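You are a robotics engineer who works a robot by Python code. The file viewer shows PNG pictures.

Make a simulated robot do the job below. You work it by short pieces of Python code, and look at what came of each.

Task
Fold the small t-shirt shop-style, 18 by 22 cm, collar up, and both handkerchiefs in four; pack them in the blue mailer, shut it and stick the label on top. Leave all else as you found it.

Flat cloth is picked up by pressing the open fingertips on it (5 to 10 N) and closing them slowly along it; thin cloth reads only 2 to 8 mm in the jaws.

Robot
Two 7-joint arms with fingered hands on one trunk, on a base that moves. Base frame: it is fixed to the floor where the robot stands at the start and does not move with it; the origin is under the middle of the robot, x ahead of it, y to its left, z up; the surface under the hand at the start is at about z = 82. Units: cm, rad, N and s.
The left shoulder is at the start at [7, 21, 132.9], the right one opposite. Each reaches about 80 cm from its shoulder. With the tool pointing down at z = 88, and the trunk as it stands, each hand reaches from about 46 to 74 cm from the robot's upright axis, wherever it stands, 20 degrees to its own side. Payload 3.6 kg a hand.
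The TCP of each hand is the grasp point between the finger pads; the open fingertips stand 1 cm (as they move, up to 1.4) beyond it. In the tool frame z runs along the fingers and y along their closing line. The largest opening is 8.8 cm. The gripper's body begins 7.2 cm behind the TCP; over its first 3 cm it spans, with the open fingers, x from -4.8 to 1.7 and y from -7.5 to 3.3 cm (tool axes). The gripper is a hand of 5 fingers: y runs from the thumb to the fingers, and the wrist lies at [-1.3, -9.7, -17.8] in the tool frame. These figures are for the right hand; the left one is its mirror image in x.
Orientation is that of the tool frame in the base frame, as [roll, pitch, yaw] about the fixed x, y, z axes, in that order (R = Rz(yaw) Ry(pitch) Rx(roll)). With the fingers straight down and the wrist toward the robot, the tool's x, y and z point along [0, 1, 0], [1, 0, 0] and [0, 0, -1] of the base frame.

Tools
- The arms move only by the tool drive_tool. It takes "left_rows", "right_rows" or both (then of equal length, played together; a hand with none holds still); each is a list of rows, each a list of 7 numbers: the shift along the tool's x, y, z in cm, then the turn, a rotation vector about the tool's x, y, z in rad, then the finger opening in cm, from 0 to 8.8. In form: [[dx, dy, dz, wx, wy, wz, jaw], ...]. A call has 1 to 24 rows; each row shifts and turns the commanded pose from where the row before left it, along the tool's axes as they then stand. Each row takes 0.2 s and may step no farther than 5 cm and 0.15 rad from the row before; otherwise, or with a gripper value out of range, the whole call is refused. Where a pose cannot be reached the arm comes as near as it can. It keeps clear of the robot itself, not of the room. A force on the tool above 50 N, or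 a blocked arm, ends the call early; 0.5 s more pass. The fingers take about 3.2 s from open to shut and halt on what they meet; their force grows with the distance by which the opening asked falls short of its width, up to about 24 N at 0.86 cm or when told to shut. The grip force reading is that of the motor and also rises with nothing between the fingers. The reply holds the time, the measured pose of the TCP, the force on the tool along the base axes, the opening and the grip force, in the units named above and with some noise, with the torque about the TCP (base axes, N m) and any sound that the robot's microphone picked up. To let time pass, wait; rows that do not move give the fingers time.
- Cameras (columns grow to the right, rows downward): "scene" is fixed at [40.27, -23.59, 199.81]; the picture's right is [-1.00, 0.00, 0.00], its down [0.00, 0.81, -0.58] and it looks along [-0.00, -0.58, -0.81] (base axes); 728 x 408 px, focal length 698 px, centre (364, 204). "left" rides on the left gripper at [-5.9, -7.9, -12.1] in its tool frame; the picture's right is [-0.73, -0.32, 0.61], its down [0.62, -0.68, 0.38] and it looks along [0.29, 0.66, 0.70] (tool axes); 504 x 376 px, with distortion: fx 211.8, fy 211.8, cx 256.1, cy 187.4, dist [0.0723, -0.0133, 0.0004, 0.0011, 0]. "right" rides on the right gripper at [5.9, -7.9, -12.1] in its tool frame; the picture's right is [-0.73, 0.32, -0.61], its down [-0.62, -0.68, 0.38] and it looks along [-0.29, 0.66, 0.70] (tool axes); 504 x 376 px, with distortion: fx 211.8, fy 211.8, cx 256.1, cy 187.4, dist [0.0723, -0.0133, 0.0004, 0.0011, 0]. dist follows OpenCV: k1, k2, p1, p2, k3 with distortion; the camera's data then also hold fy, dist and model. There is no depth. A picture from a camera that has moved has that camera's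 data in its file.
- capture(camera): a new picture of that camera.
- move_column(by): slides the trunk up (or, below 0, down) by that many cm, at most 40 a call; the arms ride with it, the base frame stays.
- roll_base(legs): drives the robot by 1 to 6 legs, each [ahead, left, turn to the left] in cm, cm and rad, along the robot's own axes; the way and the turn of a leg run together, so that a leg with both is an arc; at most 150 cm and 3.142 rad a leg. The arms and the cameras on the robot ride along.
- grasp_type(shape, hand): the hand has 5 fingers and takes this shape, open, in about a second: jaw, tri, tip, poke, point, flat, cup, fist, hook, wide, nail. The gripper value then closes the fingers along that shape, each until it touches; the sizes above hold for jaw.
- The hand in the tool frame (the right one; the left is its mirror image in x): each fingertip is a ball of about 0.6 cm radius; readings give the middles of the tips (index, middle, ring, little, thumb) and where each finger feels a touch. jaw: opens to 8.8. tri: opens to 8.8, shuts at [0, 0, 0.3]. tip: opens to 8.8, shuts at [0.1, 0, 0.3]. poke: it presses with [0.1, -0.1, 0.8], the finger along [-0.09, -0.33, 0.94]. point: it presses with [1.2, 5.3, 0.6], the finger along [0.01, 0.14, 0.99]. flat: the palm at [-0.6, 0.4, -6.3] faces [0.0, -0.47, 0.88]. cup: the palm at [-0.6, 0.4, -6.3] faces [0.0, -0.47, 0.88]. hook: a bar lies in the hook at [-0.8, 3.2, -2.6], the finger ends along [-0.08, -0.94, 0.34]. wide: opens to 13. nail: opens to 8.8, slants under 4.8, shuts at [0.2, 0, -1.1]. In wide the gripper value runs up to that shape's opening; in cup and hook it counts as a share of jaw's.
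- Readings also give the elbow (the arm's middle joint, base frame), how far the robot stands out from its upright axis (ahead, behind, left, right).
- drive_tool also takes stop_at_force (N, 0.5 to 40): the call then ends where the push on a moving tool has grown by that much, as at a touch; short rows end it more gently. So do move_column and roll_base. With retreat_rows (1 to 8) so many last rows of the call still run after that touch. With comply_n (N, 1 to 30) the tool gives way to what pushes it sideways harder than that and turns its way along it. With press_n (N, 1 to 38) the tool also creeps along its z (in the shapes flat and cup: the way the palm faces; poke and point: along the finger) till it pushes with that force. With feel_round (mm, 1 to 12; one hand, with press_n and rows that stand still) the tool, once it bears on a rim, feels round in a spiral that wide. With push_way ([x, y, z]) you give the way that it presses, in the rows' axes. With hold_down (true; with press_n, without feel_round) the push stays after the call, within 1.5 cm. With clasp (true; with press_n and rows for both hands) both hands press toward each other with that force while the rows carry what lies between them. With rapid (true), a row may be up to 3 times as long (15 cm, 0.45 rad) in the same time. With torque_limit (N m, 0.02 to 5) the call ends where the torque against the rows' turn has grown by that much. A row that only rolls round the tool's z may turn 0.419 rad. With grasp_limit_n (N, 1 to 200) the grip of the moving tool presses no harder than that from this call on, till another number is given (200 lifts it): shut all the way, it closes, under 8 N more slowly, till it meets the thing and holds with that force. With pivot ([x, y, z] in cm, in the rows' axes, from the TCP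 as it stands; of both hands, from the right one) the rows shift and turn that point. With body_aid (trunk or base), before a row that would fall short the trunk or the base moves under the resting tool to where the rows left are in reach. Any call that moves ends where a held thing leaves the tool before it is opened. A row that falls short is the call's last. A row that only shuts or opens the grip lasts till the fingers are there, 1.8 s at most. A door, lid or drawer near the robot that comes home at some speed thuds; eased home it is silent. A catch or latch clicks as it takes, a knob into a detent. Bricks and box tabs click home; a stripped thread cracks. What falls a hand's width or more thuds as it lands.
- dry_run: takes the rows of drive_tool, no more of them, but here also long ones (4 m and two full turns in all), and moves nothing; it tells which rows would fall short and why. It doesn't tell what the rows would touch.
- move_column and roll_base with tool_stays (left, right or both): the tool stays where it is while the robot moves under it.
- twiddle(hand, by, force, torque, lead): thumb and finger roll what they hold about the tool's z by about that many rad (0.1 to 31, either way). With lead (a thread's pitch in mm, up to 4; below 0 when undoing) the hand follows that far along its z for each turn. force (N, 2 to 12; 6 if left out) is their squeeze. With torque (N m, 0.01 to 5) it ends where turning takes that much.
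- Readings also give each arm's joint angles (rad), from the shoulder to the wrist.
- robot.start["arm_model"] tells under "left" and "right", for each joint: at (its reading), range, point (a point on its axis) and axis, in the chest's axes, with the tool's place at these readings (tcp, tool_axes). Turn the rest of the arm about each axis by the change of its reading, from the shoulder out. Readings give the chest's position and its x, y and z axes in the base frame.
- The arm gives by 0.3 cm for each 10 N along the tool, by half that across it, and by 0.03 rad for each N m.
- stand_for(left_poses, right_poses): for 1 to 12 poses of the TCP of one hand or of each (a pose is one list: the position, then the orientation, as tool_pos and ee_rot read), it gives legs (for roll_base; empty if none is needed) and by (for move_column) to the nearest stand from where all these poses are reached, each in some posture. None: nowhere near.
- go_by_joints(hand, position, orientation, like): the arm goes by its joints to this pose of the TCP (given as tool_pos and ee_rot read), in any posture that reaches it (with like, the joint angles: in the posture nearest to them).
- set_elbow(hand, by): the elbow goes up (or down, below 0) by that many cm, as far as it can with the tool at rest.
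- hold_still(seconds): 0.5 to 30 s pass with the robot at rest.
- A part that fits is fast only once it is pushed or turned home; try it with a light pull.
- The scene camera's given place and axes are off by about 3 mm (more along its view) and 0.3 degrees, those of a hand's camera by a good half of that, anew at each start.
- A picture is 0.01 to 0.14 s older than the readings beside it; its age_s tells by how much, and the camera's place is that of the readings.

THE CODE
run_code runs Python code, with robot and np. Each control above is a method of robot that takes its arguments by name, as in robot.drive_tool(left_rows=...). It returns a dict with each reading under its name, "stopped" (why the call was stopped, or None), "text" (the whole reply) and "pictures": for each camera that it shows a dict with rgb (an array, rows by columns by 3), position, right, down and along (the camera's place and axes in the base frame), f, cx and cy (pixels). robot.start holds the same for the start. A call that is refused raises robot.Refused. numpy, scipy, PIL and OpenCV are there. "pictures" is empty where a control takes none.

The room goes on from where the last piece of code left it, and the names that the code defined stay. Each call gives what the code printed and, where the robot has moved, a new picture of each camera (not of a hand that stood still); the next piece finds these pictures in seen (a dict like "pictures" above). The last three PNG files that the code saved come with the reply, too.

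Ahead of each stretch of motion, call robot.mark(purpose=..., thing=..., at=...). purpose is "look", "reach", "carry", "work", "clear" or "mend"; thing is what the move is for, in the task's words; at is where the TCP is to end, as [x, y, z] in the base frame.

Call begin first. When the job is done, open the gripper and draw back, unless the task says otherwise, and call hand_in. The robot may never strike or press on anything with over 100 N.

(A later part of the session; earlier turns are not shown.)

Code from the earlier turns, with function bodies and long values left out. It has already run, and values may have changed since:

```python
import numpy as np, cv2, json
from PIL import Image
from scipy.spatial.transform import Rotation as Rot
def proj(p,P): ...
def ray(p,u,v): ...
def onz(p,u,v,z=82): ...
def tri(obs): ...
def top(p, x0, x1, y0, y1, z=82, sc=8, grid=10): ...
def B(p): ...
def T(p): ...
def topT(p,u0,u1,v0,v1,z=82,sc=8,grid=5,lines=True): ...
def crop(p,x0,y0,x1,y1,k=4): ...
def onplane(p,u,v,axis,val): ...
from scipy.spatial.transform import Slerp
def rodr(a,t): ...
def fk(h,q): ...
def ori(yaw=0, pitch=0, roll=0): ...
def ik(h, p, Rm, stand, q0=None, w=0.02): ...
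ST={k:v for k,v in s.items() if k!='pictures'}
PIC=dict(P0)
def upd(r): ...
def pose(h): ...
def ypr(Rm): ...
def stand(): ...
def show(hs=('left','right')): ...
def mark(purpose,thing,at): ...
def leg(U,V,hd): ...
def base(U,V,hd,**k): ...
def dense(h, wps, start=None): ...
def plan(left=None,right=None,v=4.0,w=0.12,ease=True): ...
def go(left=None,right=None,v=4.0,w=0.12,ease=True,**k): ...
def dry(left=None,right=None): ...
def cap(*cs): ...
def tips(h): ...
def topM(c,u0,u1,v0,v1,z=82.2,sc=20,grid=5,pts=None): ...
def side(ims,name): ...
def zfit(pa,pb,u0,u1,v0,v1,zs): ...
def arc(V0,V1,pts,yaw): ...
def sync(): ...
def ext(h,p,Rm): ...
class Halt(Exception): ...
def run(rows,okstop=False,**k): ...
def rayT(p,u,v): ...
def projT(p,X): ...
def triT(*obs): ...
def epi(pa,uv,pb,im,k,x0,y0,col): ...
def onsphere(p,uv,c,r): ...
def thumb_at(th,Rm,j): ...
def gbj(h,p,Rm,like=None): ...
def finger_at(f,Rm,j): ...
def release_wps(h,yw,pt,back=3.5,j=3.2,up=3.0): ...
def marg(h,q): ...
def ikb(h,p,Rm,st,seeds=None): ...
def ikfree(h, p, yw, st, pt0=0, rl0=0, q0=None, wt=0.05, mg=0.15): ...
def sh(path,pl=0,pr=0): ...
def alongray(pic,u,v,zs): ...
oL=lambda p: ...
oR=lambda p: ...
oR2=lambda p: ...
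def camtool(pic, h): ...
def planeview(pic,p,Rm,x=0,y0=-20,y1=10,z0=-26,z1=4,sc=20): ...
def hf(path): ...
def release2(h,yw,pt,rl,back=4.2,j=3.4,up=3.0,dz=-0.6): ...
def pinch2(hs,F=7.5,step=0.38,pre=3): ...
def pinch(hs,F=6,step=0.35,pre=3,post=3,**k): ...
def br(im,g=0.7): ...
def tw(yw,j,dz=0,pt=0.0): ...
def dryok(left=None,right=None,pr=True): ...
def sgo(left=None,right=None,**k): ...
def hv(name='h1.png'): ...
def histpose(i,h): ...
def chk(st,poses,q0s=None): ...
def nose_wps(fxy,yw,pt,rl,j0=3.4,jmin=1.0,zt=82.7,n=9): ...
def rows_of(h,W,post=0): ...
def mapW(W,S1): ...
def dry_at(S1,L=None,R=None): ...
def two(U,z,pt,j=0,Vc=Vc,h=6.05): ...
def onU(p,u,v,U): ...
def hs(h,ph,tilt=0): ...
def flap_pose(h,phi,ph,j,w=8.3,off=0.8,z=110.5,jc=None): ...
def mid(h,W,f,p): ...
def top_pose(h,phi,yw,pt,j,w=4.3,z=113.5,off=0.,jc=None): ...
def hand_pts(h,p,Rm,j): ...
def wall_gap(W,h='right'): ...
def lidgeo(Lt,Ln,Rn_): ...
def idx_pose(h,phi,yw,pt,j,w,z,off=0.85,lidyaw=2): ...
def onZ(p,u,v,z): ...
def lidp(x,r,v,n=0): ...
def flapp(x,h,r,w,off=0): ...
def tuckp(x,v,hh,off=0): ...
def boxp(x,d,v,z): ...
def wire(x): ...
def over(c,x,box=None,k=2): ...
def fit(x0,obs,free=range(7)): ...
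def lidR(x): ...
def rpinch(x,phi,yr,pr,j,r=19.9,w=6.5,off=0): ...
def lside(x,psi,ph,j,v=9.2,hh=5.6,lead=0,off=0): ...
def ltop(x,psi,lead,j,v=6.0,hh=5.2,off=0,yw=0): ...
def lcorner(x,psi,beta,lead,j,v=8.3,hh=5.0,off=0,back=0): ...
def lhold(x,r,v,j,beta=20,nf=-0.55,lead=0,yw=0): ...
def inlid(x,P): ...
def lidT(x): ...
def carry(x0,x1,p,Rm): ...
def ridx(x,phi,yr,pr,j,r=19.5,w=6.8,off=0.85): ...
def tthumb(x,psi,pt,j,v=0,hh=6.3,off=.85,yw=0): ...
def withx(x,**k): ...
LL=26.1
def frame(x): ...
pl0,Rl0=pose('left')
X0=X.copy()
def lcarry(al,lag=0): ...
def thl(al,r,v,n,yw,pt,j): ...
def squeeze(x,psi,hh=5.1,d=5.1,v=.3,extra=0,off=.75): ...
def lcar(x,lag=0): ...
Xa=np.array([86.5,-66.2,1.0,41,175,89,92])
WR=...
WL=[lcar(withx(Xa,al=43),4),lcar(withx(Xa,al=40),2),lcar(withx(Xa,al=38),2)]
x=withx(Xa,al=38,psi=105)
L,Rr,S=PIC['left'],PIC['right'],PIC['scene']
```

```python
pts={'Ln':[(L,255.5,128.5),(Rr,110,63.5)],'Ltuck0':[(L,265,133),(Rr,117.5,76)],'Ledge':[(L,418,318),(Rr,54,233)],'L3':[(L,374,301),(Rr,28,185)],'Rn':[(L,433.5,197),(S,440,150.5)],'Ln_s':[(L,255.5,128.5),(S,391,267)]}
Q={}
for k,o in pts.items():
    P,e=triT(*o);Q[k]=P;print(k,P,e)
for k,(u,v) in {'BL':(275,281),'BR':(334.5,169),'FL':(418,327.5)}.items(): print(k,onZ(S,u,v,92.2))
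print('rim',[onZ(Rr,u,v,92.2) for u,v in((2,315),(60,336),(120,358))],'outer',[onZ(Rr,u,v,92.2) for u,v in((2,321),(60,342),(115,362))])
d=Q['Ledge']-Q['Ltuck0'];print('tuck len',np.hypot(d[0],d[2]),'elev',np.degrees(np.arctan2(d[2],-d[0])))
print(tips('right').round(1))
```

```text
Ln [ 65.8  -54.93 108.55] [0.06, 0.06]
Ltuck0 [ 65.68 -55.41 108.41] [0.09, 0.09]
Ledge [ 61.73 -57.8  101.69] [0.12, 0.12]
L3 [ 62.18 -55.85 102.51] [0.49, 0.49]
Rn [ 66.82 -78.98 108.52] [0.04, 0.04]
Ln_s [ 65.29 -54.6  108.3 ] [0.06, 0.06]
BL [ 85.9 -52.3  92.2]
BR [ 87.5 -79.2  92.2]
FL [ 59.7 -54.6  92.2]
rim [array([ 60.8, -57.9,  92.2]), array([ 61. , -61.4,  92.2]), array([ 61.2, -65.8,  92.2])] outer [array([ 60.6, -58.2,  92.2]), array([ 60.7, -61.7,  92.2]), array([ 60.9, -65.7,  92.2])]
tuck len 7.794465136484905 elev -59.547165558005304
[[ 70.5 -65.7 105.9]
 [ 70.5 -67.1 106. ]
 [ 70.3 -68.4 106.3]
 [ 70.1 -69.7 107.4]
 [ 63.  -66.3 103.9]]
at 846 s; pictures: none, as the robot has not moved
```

```python
X=np.array([87.1,-66.3,2.6,37.7,177,89,96.6])
mark('work','tuck flap of the blue mailer',pose('right')[0])
run({'right_rows':[[0,0,0,0,0,0,5.2]]*5},grasp_limit_n=16,okstop=True)
show();print([l for l in ST['text'].split('\n') if 'touch' in l or 'tips' in l])
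cap();over('left',X).resize((882,658)).save('a.png')
```

```text
right joints allow a turn about the tool's z of: [0.698, -4.712]|stops so far: 1, the hardest at 50 N
t 847.6 stand [ 20.97 -50.75 -10.08 139.58] stopped None
left [ 70.96 -59.2  104.39] ypr [  0.1  53.8 -69.8] F [ 1.3  0.1 -2.6] w 0.42 gf 16.0 elb [ 39. -26. 110.] q [ 0.12  0.26 -0.57  1.33 -0.12  0.65  1.04]
right [ 66.74 -66.23 105.31] ypr [ 1.  16.  -0.1] F [-2.2  0.5  3.3] w 6.25 gf 4.5 elb [ 29. -82. 110.] q [ 0.11  0.33 -0.6   2.11 -0.1  -1.18  0.55]
['left_fingertips: [[-0.57, 0.75, 0.33], [0.91, 0.7, 0.24], [2.41, 0.68, -0.05], [3.63, 0.57, -0.99], [0.01, -1.08, 0.11]]', 'left_touch: [[-0.58, 0.29, 0.3], [0.88, 0.29, 0.25], [2.38, 0.22, -0.01], [3.47, 0.2, -0.98], [-0.03, -0.69, 0.31]]', 'right_fingertips: [[0.66, 3.7, 0.34], [-0.99, 3.86, 0.26], [-2.27, 3.63, 0.0], [-3.59, 3.72, -1.14], [0.01, -3.74, 0.1]]', 'right_touch: [[0.55, 3.37, 0.59], [-1.01, 3.42, 0.65], [-2.34, 3.23, 0.3], -, [0.04, -3.52, 0.64]]']
at 848 s; pictures: scene, right, a.png
```

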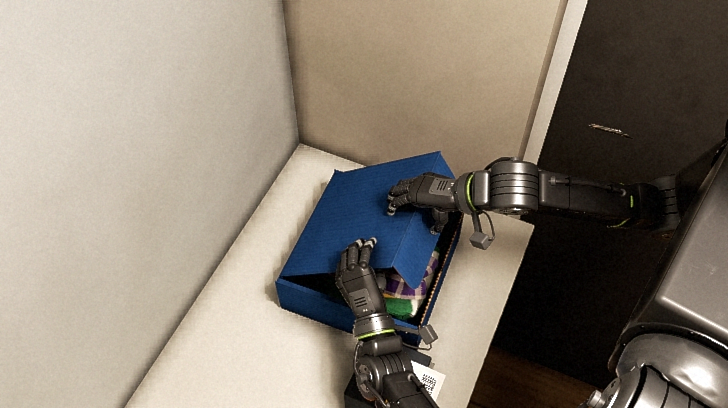

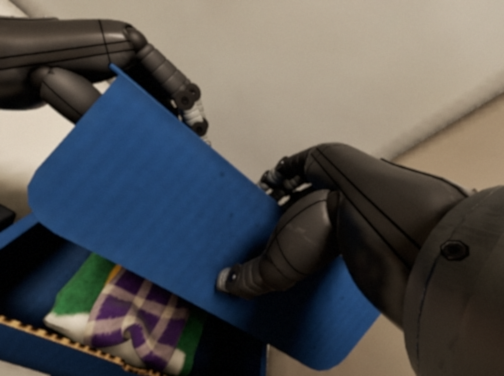

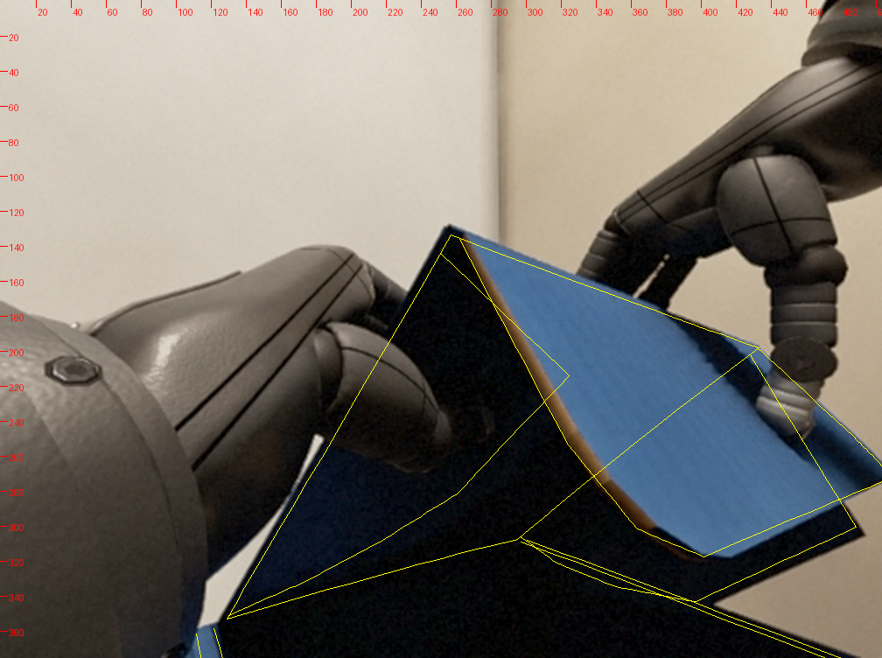

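```python
pl,Rl=pose('left');print(inlid(X,pl),inlid(X,tips('left')),inlid(X,tips('right')))
O,A=lidT(X);c=inlid(X,pl)
def lex(dv,j,nf=-.2,dr=0): return (lidp(X,c[0]+dr,c[1]+dv,nf+j/2),Rl,j)
WR=[tthumb(X,80,16,6.4,v=0,hh=4.9,off=.8),tthumb(X,58,16,6.2,v=.3,hh=5.2,off=.85)]
WL=[lex(1.5,3.2),lex(4.6,4.4,nf=-.3),lex(9,4.2,nf=-1.6)]
chk(stand(),{'right':[w[:2] for w in WR],'left':[w[:2] for w in WL]})
mark('work','tuck flap of the blue mailer',WR[-1][0])
sgo(None,WR,v=1.0,stop_at_force=12,okstop=True);show()
mark('clear','left dust flap of the blue mailer',WL[-1][0])
sgo(WL,None,v=[.4,1.3,2],stop_at_force=12,okstop=True)
show();cap();print([l for l in ST['text'].split('\n') if 'touch' in l])
x=withx(X,L=97,psi=58)
side([over('left',x).resize((882,658)),over('right',x).resize((882,658))],'b.png');over('scene',x,(240,120,520,370),4).save('s1.png')
```

```text
[19.78  7.82  0.26] [[20.23  7.31 -0.47]
 [18.86  7.86 -0.47]
 [17.52  8.6  -0.5 ]
 [16.65  9.88 -0.45]
 [19.7   7.75  1.34]] [[21.44  1.56 -0.49]
 [21.45 -0.1  -0.64]
 [21.83 -1.37 -0.59]
 [22.72 -2.68 -1.32]
 [26.05  1.11  5.37]]
r [ 66. -67. 107.] e 0.0 q [ 0.02  0.19 -0.41  2.16 -0.04 -1.2   0.28] mg 0.21 6 elb [ 27. -78. 109.] wr [ 52. -69. 121.]
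r [ 65. -67. 109.] e 0.0 q [ 0.01  0.19 -0.42  2.23 -0.05 -1.27  0.28] mg 0.15 6 elb [ 26. -78. 109.] wr [ 51. -69. 123.]
l [ 70. -58. 103.] e 0.01 q [ 0.13  0.31 -0.62  1.3  -0.01  0.69  0.98] mg 0.71 2 elb [ 39. -25. 110.] wr [ 60. -41.  99.]
l [ 70. -55. 103.] e 0.01 q [ 0.09  0.36 -0.59  1.33 -0.03  0.73  1.02] mg 0.69 6 elb [ 38. -23. 111.] wr [ 60. -38.  98.]
l [ 70. -50. 104.] e 0.01 q [ 0.05  0.45 -0.52  1.38 -0.05  0.75  1.12] mg 0.66 6 elb [ 38. -20. 111.] wr [ 61. -33.  99.]
right joints allow a turn about the tool's z of: [0.524, -4.887]|stops so far: 1, the hardest at 50 N
t 850.0 stand [ 20.97 -50.75 -10.08 139.62] stopped None
left [ 70.95 -59.22 104.44] ypr [  0.1  53.9 -69.8] F [ 0.7 -0.4  0.5] w 0.35 gf 15.3 elb [ 39. -26. 110.] q [ 0.12  0.26 -0.56  1.33 -0.12  0.65  1.04]
right [ 64.84 -67.02 108.57] ypr [ 2.7 16.1  0.1] F [-0.4  0.6 -0.5] w 6.12 gf 0.1 elb [ 28. -84. 111.] q [ 0.12  0.4  -0.58  2.25 -0.03 -1.28  0.53]
left joints allow a turn about the tool's z of: [4.363, -4.363]|stops so far: 1, the hardest at 50 N
t 854.9 stand [ 20.97 -50.75 -10.08 139.62] stopped None
left [ 70.31 -50.2  104.08] ypr [  0.2  53.7 -69.9] F [-0.1 -1.   0.1] w 4.31 gf 0.1 elb [ 37. -20. 112.] q [ 0.03  0.45 -0.5   1.4  -0.06  0.75  1.11]
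right [ 64.83 -67.01 108.59] ypr [ 2.7 16.   0.1] F [-0.5 -0.  -0.1] w 6.38 gf 0.0 elb [ 28. -84. 111.] q [ 0.12  0.4  -0.58  2.25 -0.03 -1.28  0.53]
['right_touch: [-, -, -, -, [0.28, -3.96, 0.92]]']
at 855 s; pictures: scene, right, left, b.png, s1.png
```

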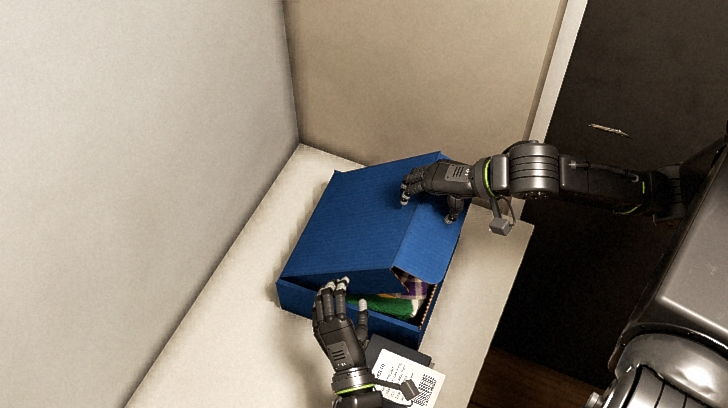

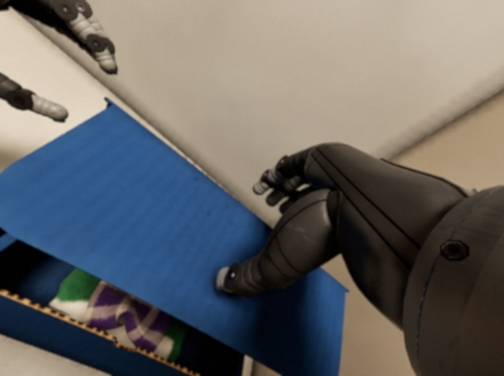

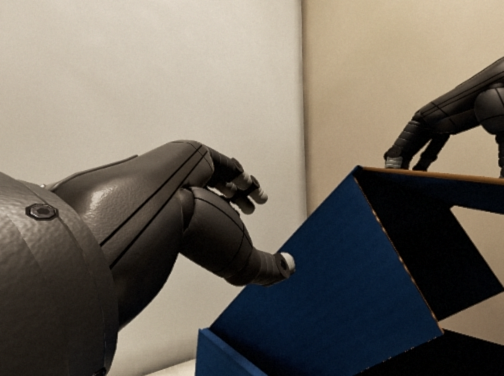

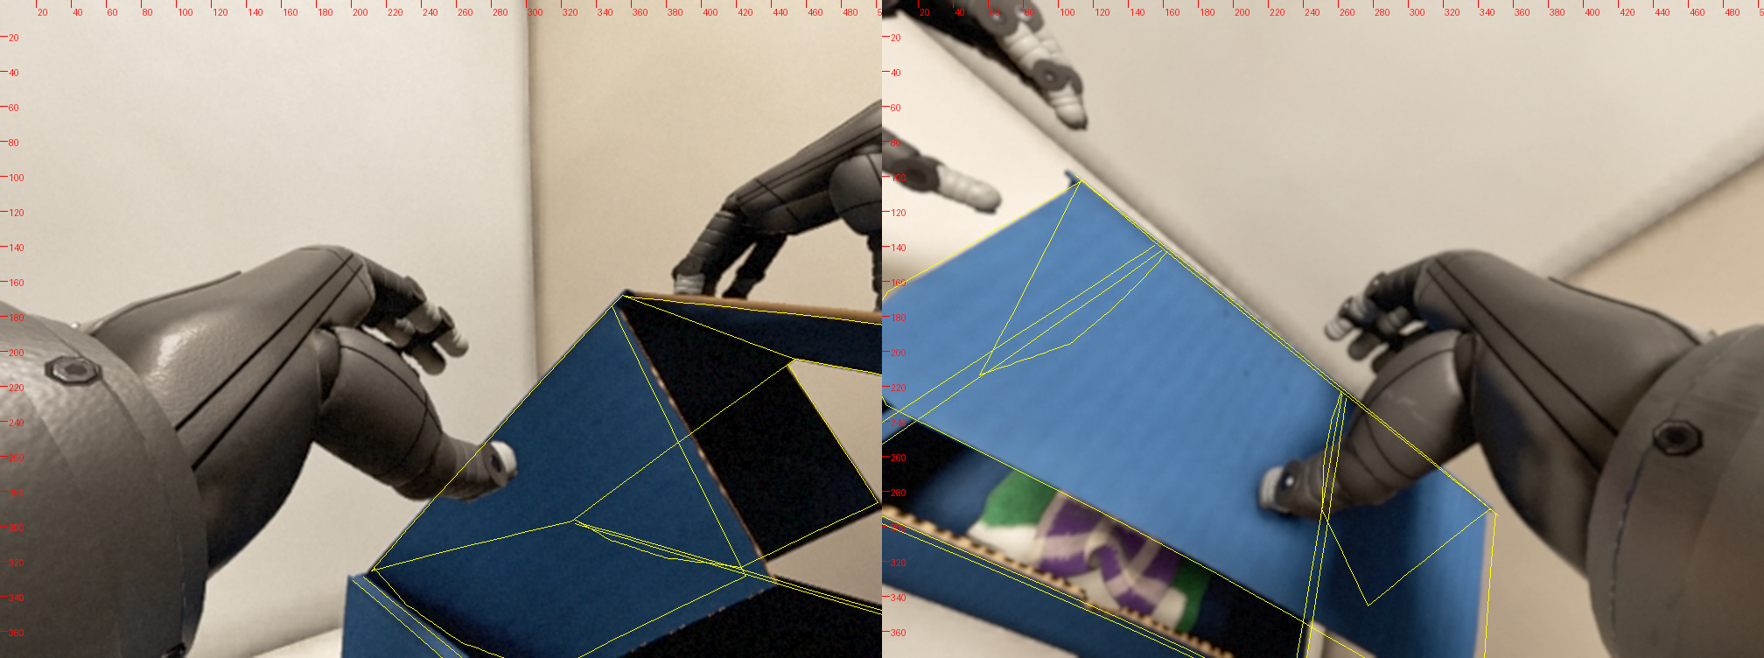

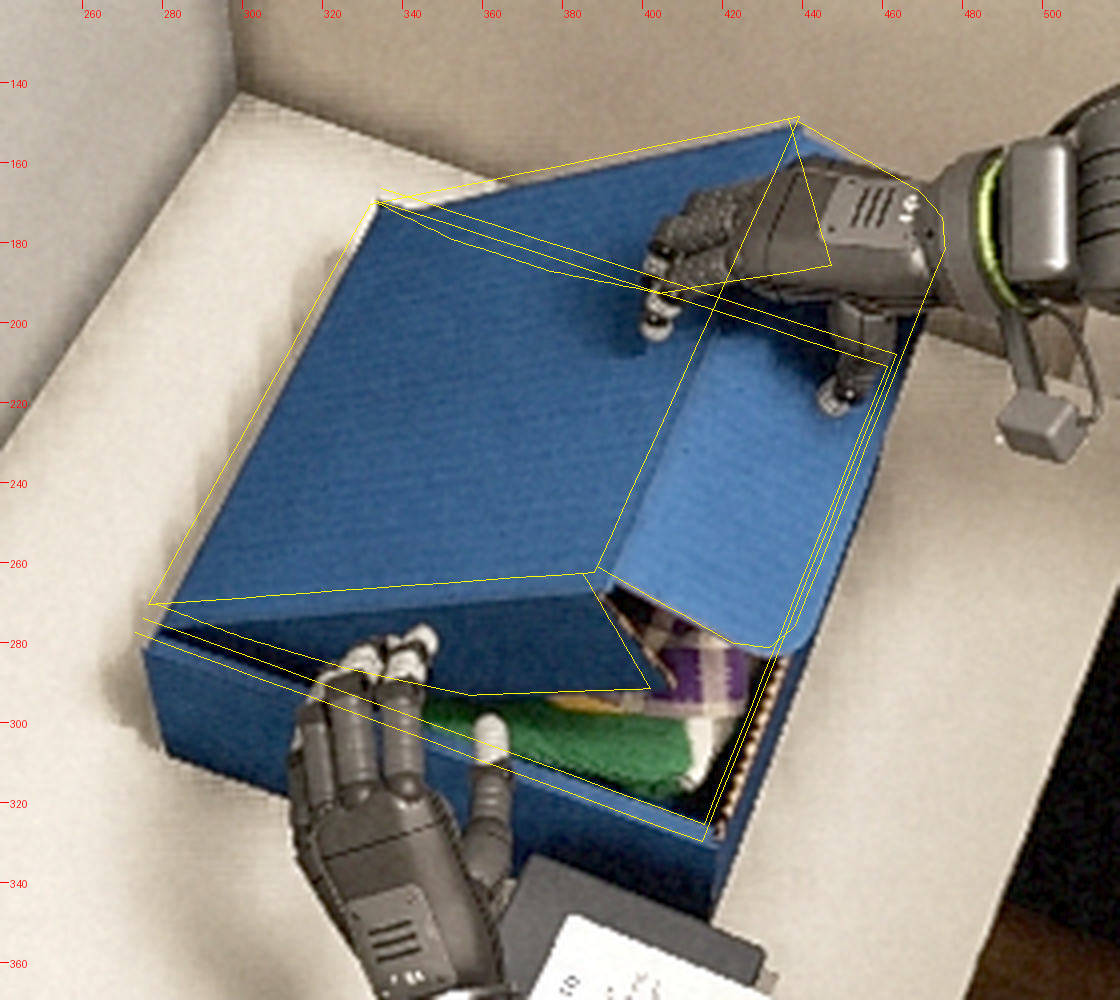

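```python
X=withx(X,L=101,psi=58)
Xb=withx(X,al=26.5)
def lpin(x,up,yw=-33,pt=10,v=7.5,r=.5):
    Rm=ori(yw,pt,0);return (lidp(x,r,v,-.75)+[0,0,up]-Rm@np.array([0,-.7,.3]),Rm,0)
A=lpin(Xb,.7);Rl=pose('left')[1];sl=Slerp([0,1],Rot.from_matrix([Rl,A[1]]))
WL=[(np.array([77,-48.5,104.5]),sl(.45).as_matrix(),2.4),(np.array([85,-54,99.5]),sl(.92).as_matrix(),0),(A[0]+[0,0,1.8],A[1],0),A]
WR=[tthumb(withx(X,al=al),58,pt,6.4,v=.8,hh=5.3,off=.8) for al,pt in((32,17),(27,19),(26.5,19),(26.5,19))]
chk(stand(),{'left':[w[:2] for w in WL],'right':[w[:2] for w in WR]});print(dryok(WL,WR))
for w_,al in zip(WL,(32,27,26.5,26.5)):
    P=inlid(withx(X,al=al),hand_pts('left',*w_));m=(np.abs(P[:,1])<14.5)&(P[:,0]>0)&(P[:,0]<34);print(np.round(P[m][np.argsort(-P[m][:,2])][:3],1).tolist())
print(inlid(withx(X,al=26.5),WR[-1][0]+WR[-1][1]@np.array([0,3.8,.3])))
```

```text
l [ 77. -48. 104.] e 0.0 q [ 0.39  0.78 -0.88  1.62  0.11  0.06  1.1 ] mg 0.89 4 elb [ 46. -13. 119.] wr [ 66. -32. 110.]
l [ 85. -54. 100.] e 0.0 q [ 0.55  0.22 -0.55  1.25  0.49 -0.74  0.02] mg 0.62 2 elb [ 50. -29. 115.] wr [ 75. -45. 114.]
l [ 87. -59.  96.] e 0.0 q [ 0.72  0.02 -0.61  0.83  0.37 -0.64  0.04] mg 0.42 2 elb [ 53. -36. 118.] wr [ 77. -51. 112.]
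l [ 87. -59.  95.] e 0.0 q [ 0.73 -0.01 -0.58  0.72  0.38 -0.56 -0.01] mg 0.39 2 elb [ 53. -37. 118.] wr [ 77. -51. 110.]
r [ 63. -67. 106.] e 0.0 q [-0.09  0.18 -0.41  2.22 -0.1  -1.14  0.27] mg 0.27 6 elb [ 23. -77. 109.] wr [ 49. -68. 120.]
r [ 62. -67. 104.] e 0.0 q [-0.18  0.18 -0.4   2.19 -0.14 -1.    0.27] mg 0.32 4 elb [ 21. -76. 109.] wr [ 48. -69. 117.]
r [ 62. -67. 103.] e 0.0 q [-0.19  0.18 -0.4   2.19 -0.14 -0.99  0.27] mg 0.33 4 elb [ 20. -76. 109.] wr [ 47. -69. 117.]
r [ 62. -67. 103.] e 0.0 q [-0.19  0.18 -0.4   2.19 -0.14 -0.99  0.27] mg 0.33 4 elb [ 20. -76. 109.] wr [ 47. -69. 117.]
True
[]
[[5.0, 13.0, -4.4], [4.2, 10.5, -5.6], [1.9, 13.9, -6.5]]
[[1.9, 7.8, -2.5], [0.9, 5.3, -3.5], [6.3, 9.8, -5.3]]
[[1.1, 7.8, -0.9], [0.1, 5.3, -1.9], [5.5, 9.8, -3.7]]
[24.19  0.8  -1.28]
at 855 s; pictures: scene
```

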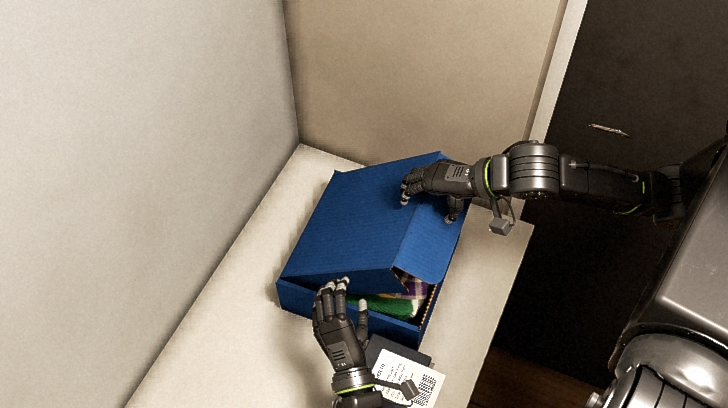

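```python
mark('reach','hinge of the blue mailer',A[0])
sgo(WL,WR,v=[3.5,3.5,2.5,1.2],w=0.13)
show();cap()
x=withx(X,al=26.5)
side([over('left',x).resize((882,658)),over('right',x).resize((882,658))],'b.png');over('scene',x,(240,120,520,370),4).save('s1.png')
print(inlid(x,tips('left')))
```

```text
left joints allow a turn about the tool's z of: [0.175, -1.047]|right joints allow a turn about the tool's z of: [0.873, -5.061]|stops so far: 1, the hardest at 50 N
t 858.9 stand [ 20.97 -50.75 -10.08 139.53] stopped None
left [ 87.26 -59.22  94.6 ] ypr [-33.2  10.4  -0.2] F [-0.2  0.1 -1.3] w 0.0 gf 3.0 elb [ 60. -34. 126.] q [ 1.17  0.16 -1.94  0.81  0.65 -0.3   1.11]
right [ 62.3  -66.57 103.45] ypr [ 2.6 19.   0.1] F [-0.9  0.2  1.4] w 6.16 gf 0.1 elb [ 23. -84. 111.] q [-0.07  0.42 -0.61  2.21 -0.2  -1.04  0.61]
[[ 0.4   6.52 -1.87]
 [-0.24  7.7  -2.24]
 [-0.82  8.75 -2.83]
 [-0.95  9.78 -4.12]
 [ 0.59  7.38 -1.64]]
at 860 s; pictures: scene, right, left, b.png, s1.png
```

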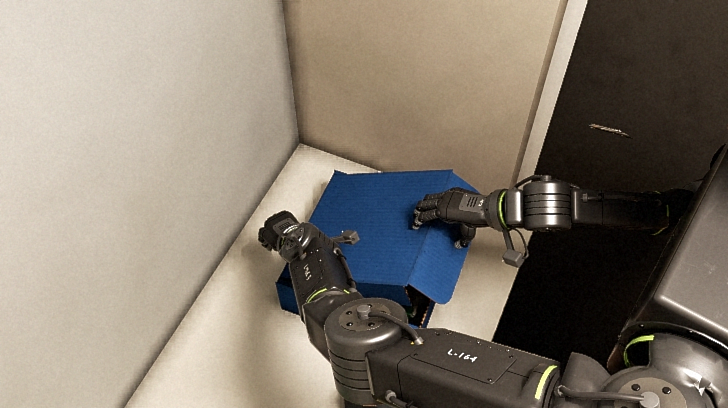

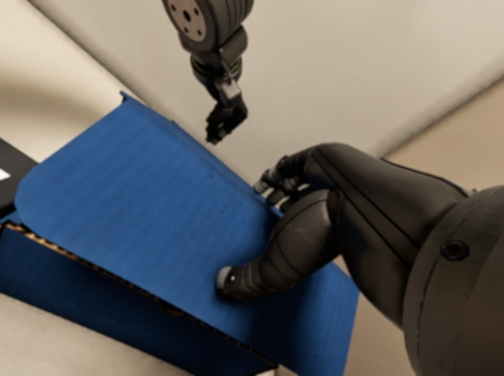

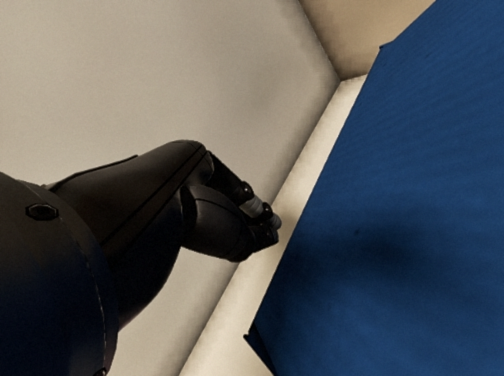

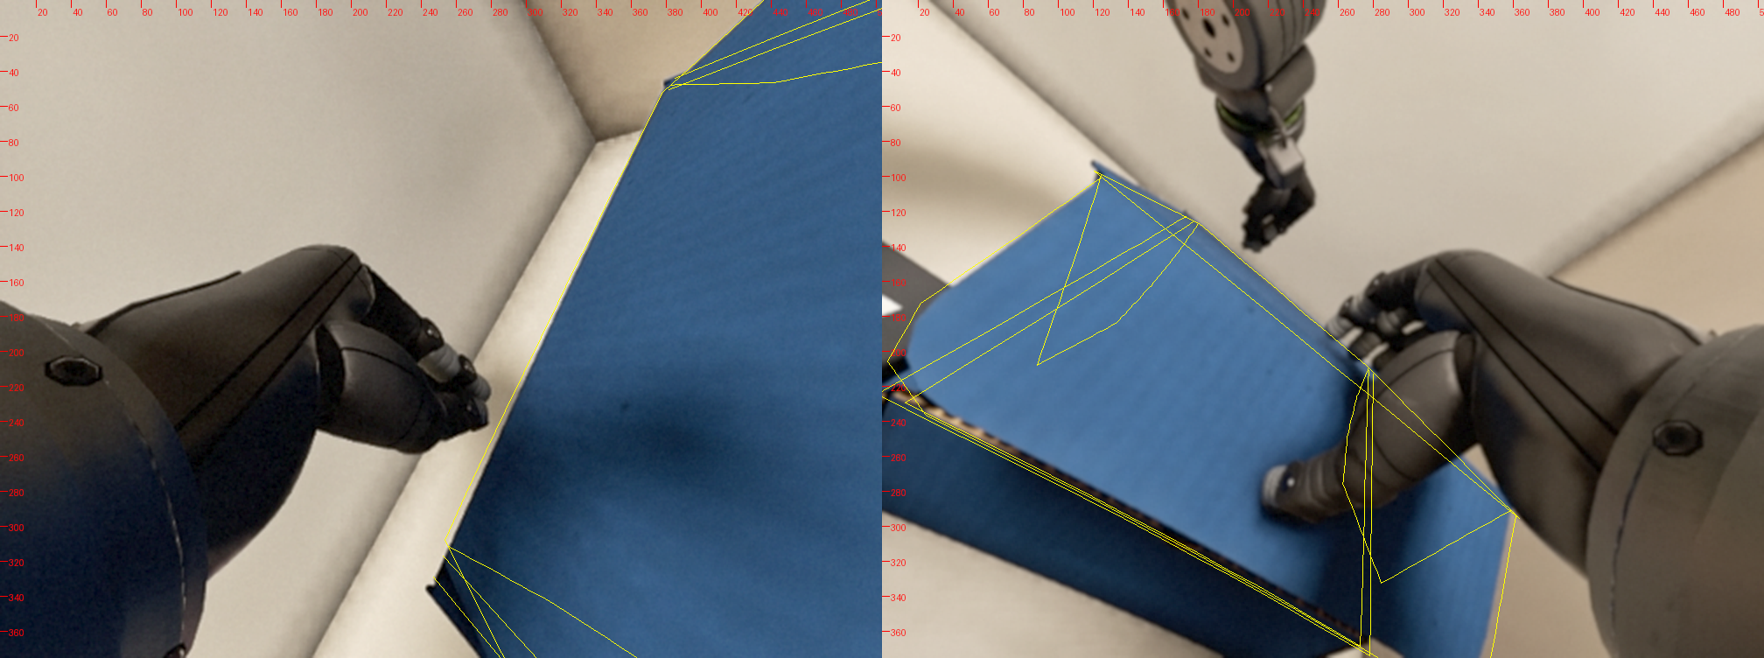

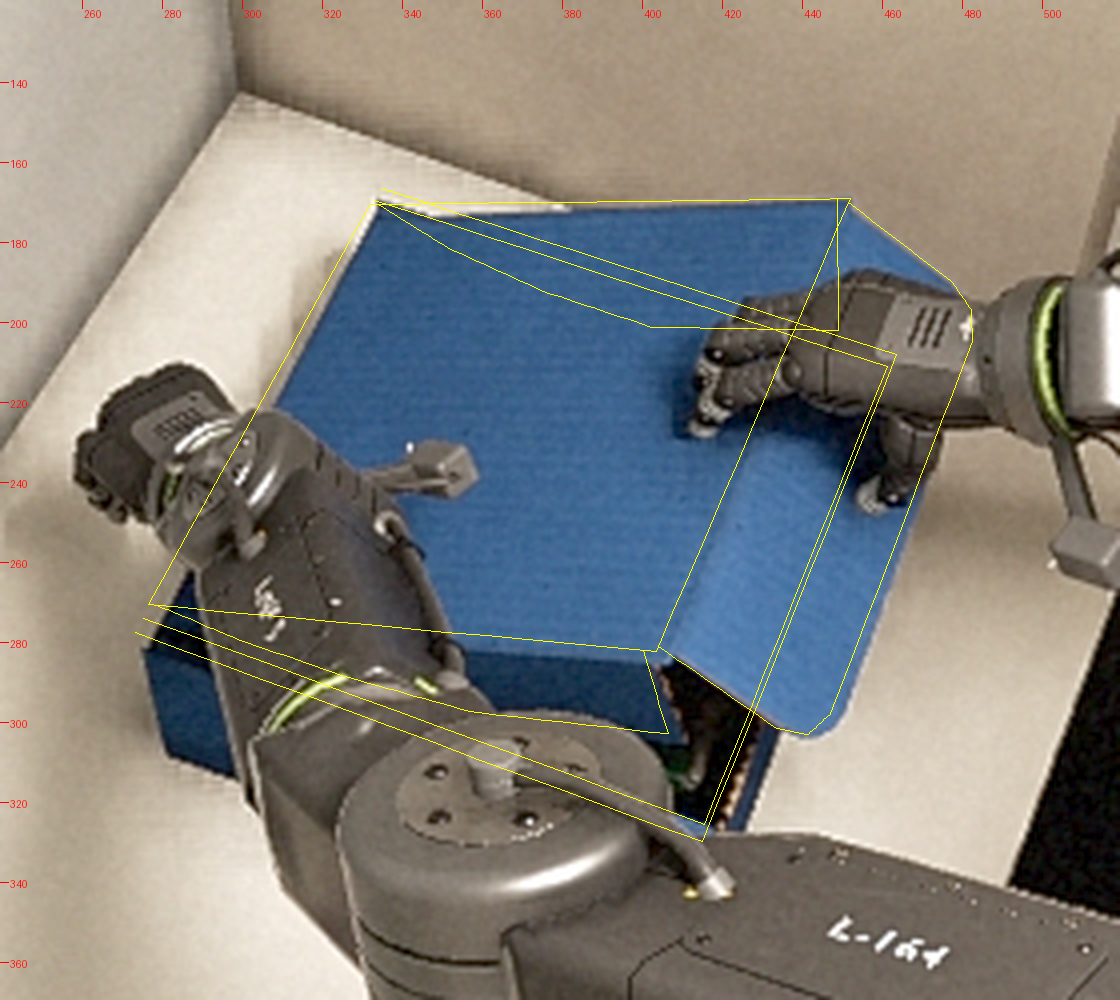

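```python
X=withx(X,al=26.5)
pl,Rl=pose('left');d=Rl.T@np.array([-.45,0,-.55]);pw=Rl.T@np.array([-.05,0,-1.])
mark('work','hinge of the blue mailer',pl+[-.45,0,-1])
run({'left_rows':[[*map(float,d),0,0,0,0]]+[[0,0,0,0,0,0,0]]*6},press_n=10,push_way=[float(v) for v in pw],hold_down=True,okstop=True)
show();print([l for l in ST['text'].split('\n') if 'touch' in l]);print(inlid(X,tips('left')));cap()
side([over('left',X).resize((882,658)),over('right',X).resize((882,658))],'b.png')
```

```text
left joints allow a turn about the tool's z of: [0.0, -0.873]|stops so far: 1, the hardest at 50 N
t 862.0 stand [ 20.97 -50.75 -10.08 139.53] stopped None
left [ 86.94 -59.12  92.96] ypr [-33.   10.3   0. ] F [ 3.7 -1.1  7.4] w 0.0 gf 5.1 elb [ 59. -35. 125.] q [ 1.13  0.13 -1.93  0.73  0.64 -0.27  1.1 ]
right [ 62.28 -66.55 103.44] ypr [ 2.6 19.   0.1] F [-1.1 -0.1  0.2] w 6.05 gf 0.0 elb [ 23. -84. 111.] q [-0.07  0.42 -0.61  2.2  -0.2  -1.04  0.61]
['left_touch: [-, -, -, -, [0.1, -0.09, 0.32]]', 'right_touch: [-, -, -, -, [0.12, -3.71, 0.83]]']
[[-0.05  6.64 -0.26]
 [-0.88  7.82 -0.53]
 [-1.06  9.08 -0.97]
 [-1.15 10.16 -2.39]
 [-0.15  7.33 -0.44]]
at 862 s; pictures: scene, left, b.png
```

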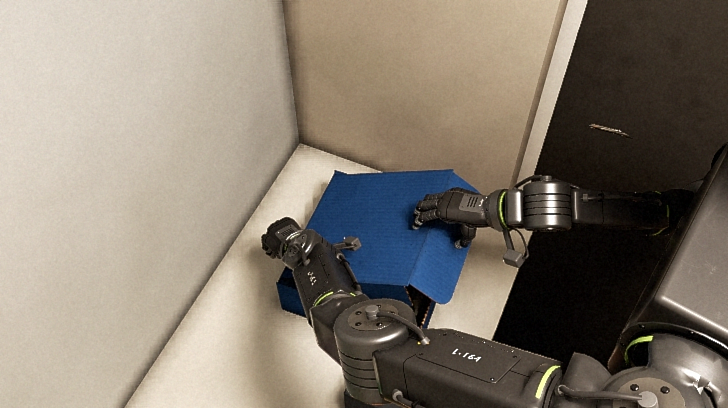

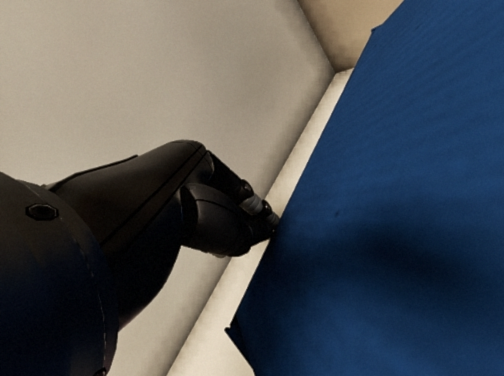

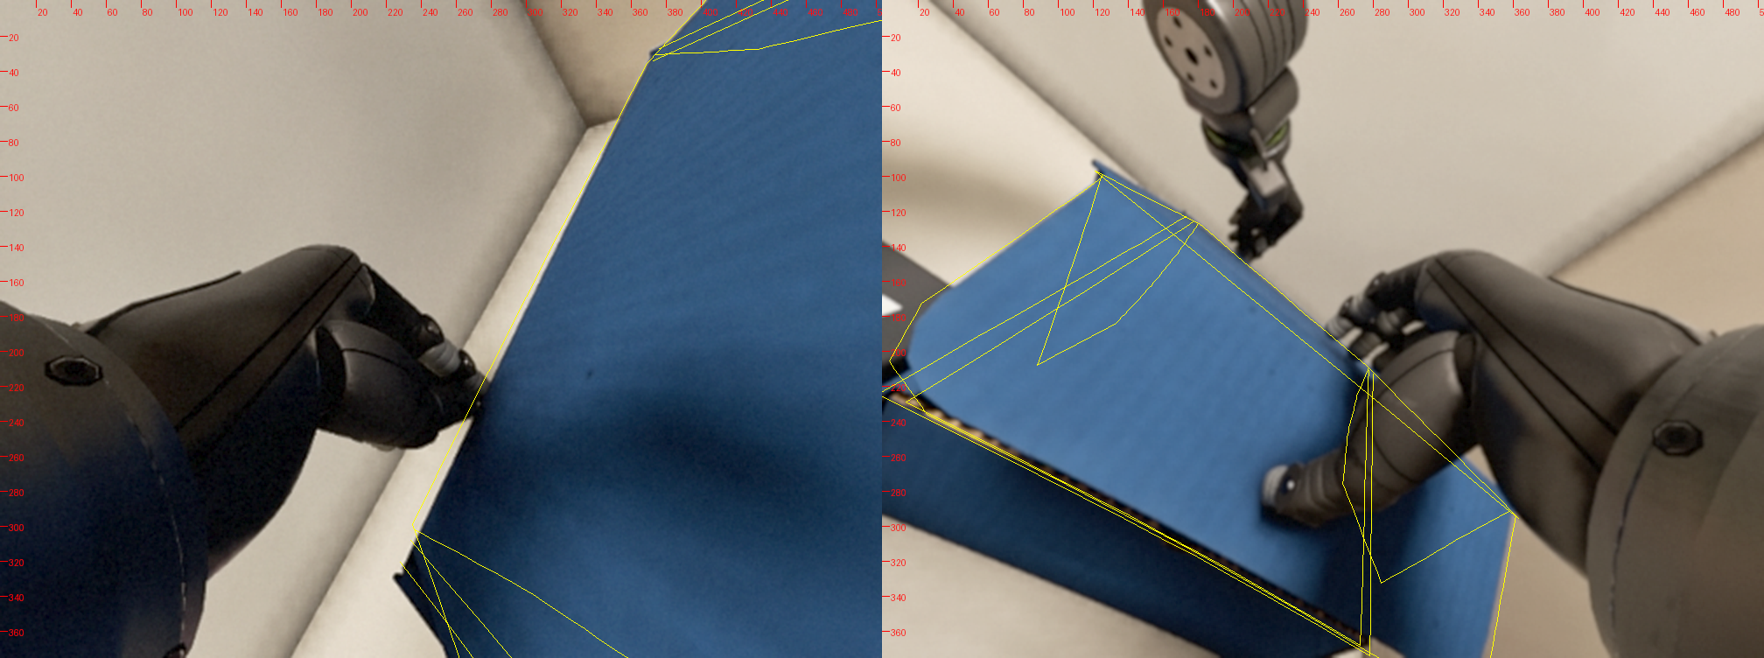

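```python
seq=((26,75,26),(25,92,32),(23,109,35))
WR=[tthumb(withx(X,al=al),ps,pt,6.4,v=.8,hh=5.3,off=.75) for al,ps,pt in seq]
mark('work','tuck flap of the blue mailer',WR[-1][0])
sgo(None,WR,v=.8,w=0.07,stop_at_force=12,okstop=True)
show();print([l for l in ST['text'].split('\n') if 'touch' in l]);cap()
x=withx(X,al=23,psi=109)
side([over('left',x).resize((882,658)),over('right',x).resize((882,658))],'b.png');over('scene',x,(240,120,520,370),4).save('s1.png')
```

```text
right joints allow a turn about the tool's z of: [0.524, -1.92]|stops so far: 1, the hardest at 50 N
t 864.6 stand [ 20.97 -50.75 -10.08 139.53] stopped None
left [ 86.9  -59.08  92.93] ypr [-33.   10.3   0. ] F [ 5.2 -1.2  9.2] w 0.0 gf 4.5 elb [ 59. -35. 125.] q [ 1.12  0.13 -1.93  0.72  0.64 -0.26  1.1 ]
right [ 64.8  -66.44  99.86] ypr [ 2.4 34.9  0.3] F [-4.2  0.8  1.3] w 6.45 gf 0.1 elb [ 20. -80. 110.] q [-0.2   0.3  -0.52  1.97 -0.59 -0.52  0.79]
['left_touch: [[-0.46, 0.09, 0.31], -, -, -, [0.1, -0.07, 0.34]]', 'right_touch: [-, -, -, -, [0.05, -3.63, 0.58]]']
at 865 s; pictures: scene, right, b.png, s1.png
```

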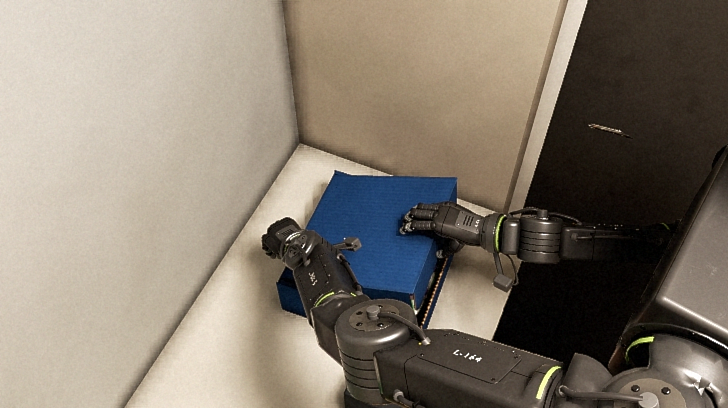

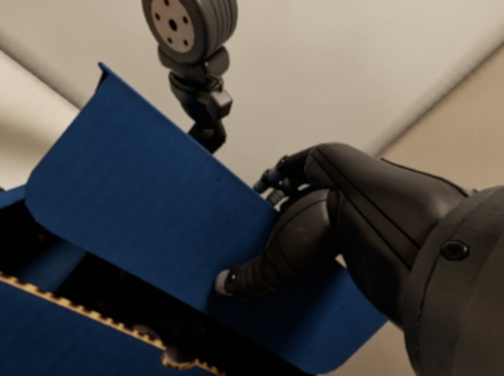

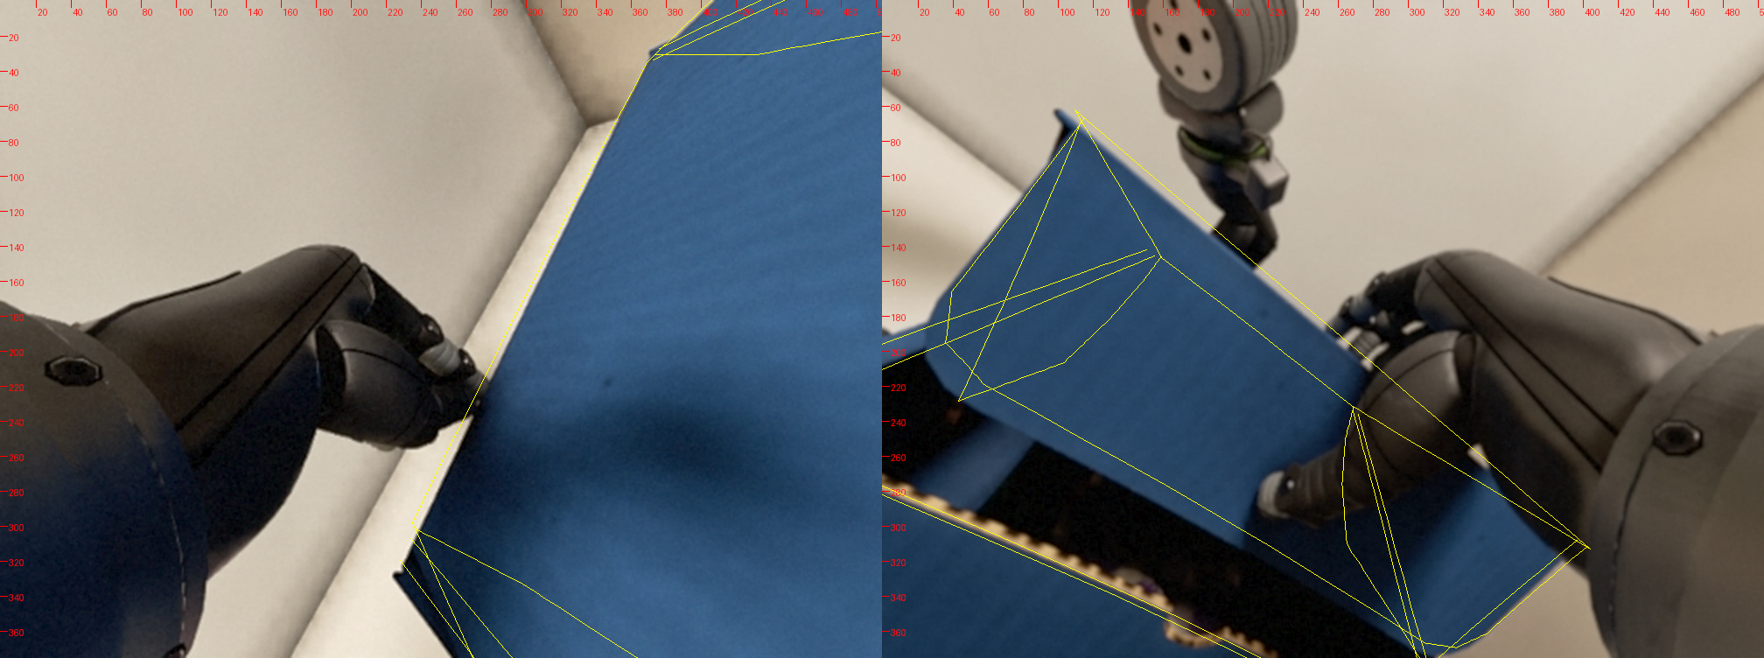

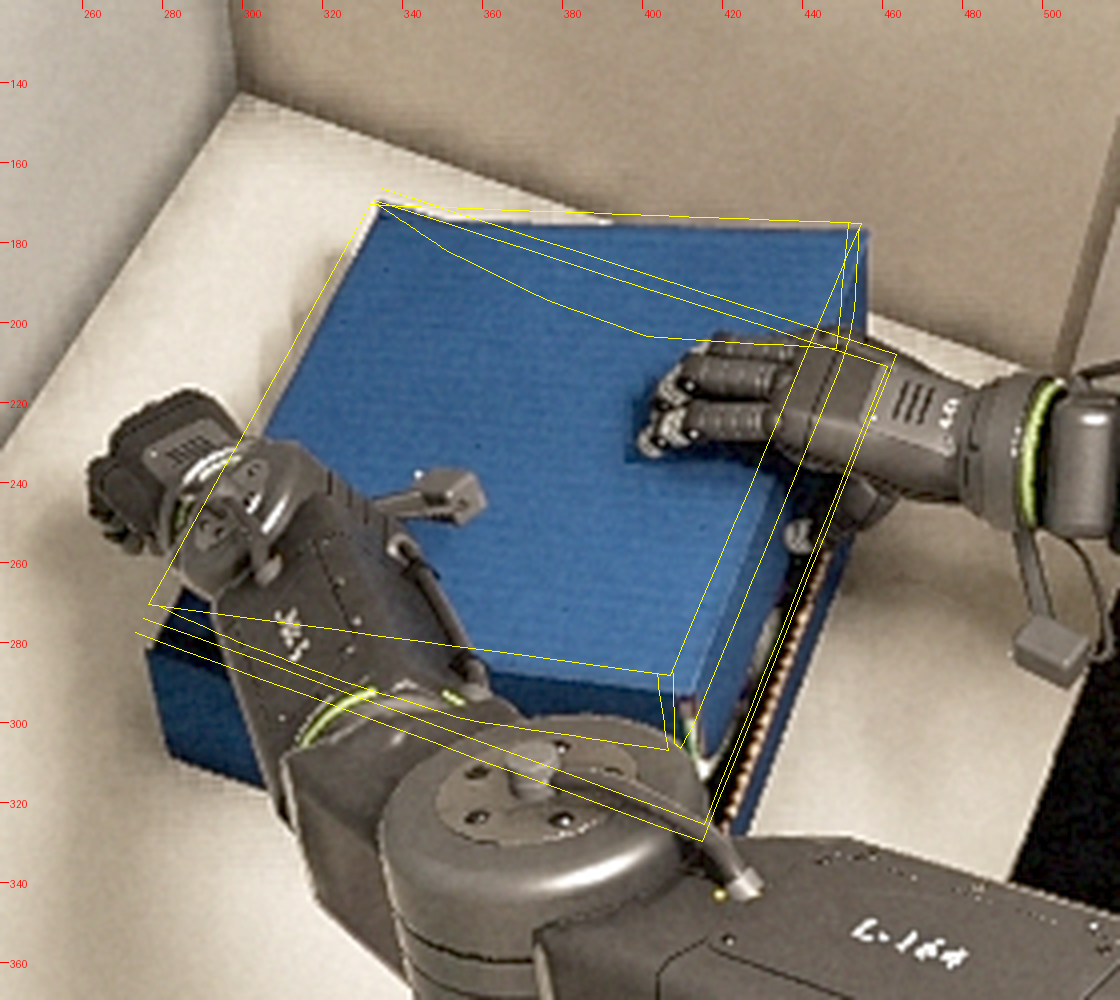

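```python
L,Rr,S=PIC['left'],PIC['right'],PIC['scene']
g=lambda im,gm=.5:Image.fromarray((255*(np.array(im)/255.)**gm).astype(np.uint8))
g(crop(Rr,0,180,360,376,4)).save('a.png');g(crop(S,390,220,470,340,9)).save('c.png')
for u,v in((80,241),(160,286),(270,350)):
    o,d=rayT(Rr,u,v);print([ (inlid(X,o+d*(z-o[2])/d[2])[1], (Rot.from_euler('z',-X[2],degrees=True).apply(o+d*(z-o[2])/d[2]-frame(X)[0])[[0,2]]).round(2)) for z in(94.6,95.0)])
for u,v in((20,286),(100,319),(150,342)):
    o,d=rayT(Rr,u,v);P=o+d*(92.2-o[2])/d[2];print('rim',Rot.from_euler('z',-X[2],degrees=True).apply(P-frame(X)[0]).round(2))
print(Rot.from_euler('z',-X[2],degrees=True).apply(tips('right')-frame(X)[0]).round(2))
```

```text
[(np.float64(8.46), array([-24.99,   2.1 ])), (np.float64(8.39), array([-25.4,   2.5]))]
[(np.float64(3.62), array([-25.09,   2.1 ])), (np.float64(3.75), array([-25.49,   2.5 ]))]
[(np.float64(-5.52), array([-25.07,   2.1 ])), (np.float64(-5.05), array([-25.47,   2.5 ]))]
rim [-26.31   8.96  -0.3 ]
rim [-26.23   5.11  -0.3 ]
rim [-26.23   2.08  -0.3 ]
[[-18.96   1.39   9.39]
 [-19.05  -0.17   9.25]
 [-19.21  -1.43   9.55]
 [-19.96  -2.59  10.15]
 [-25.52   0.84   4.95]]
at 865 s; pictures: a.png, c.png
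```

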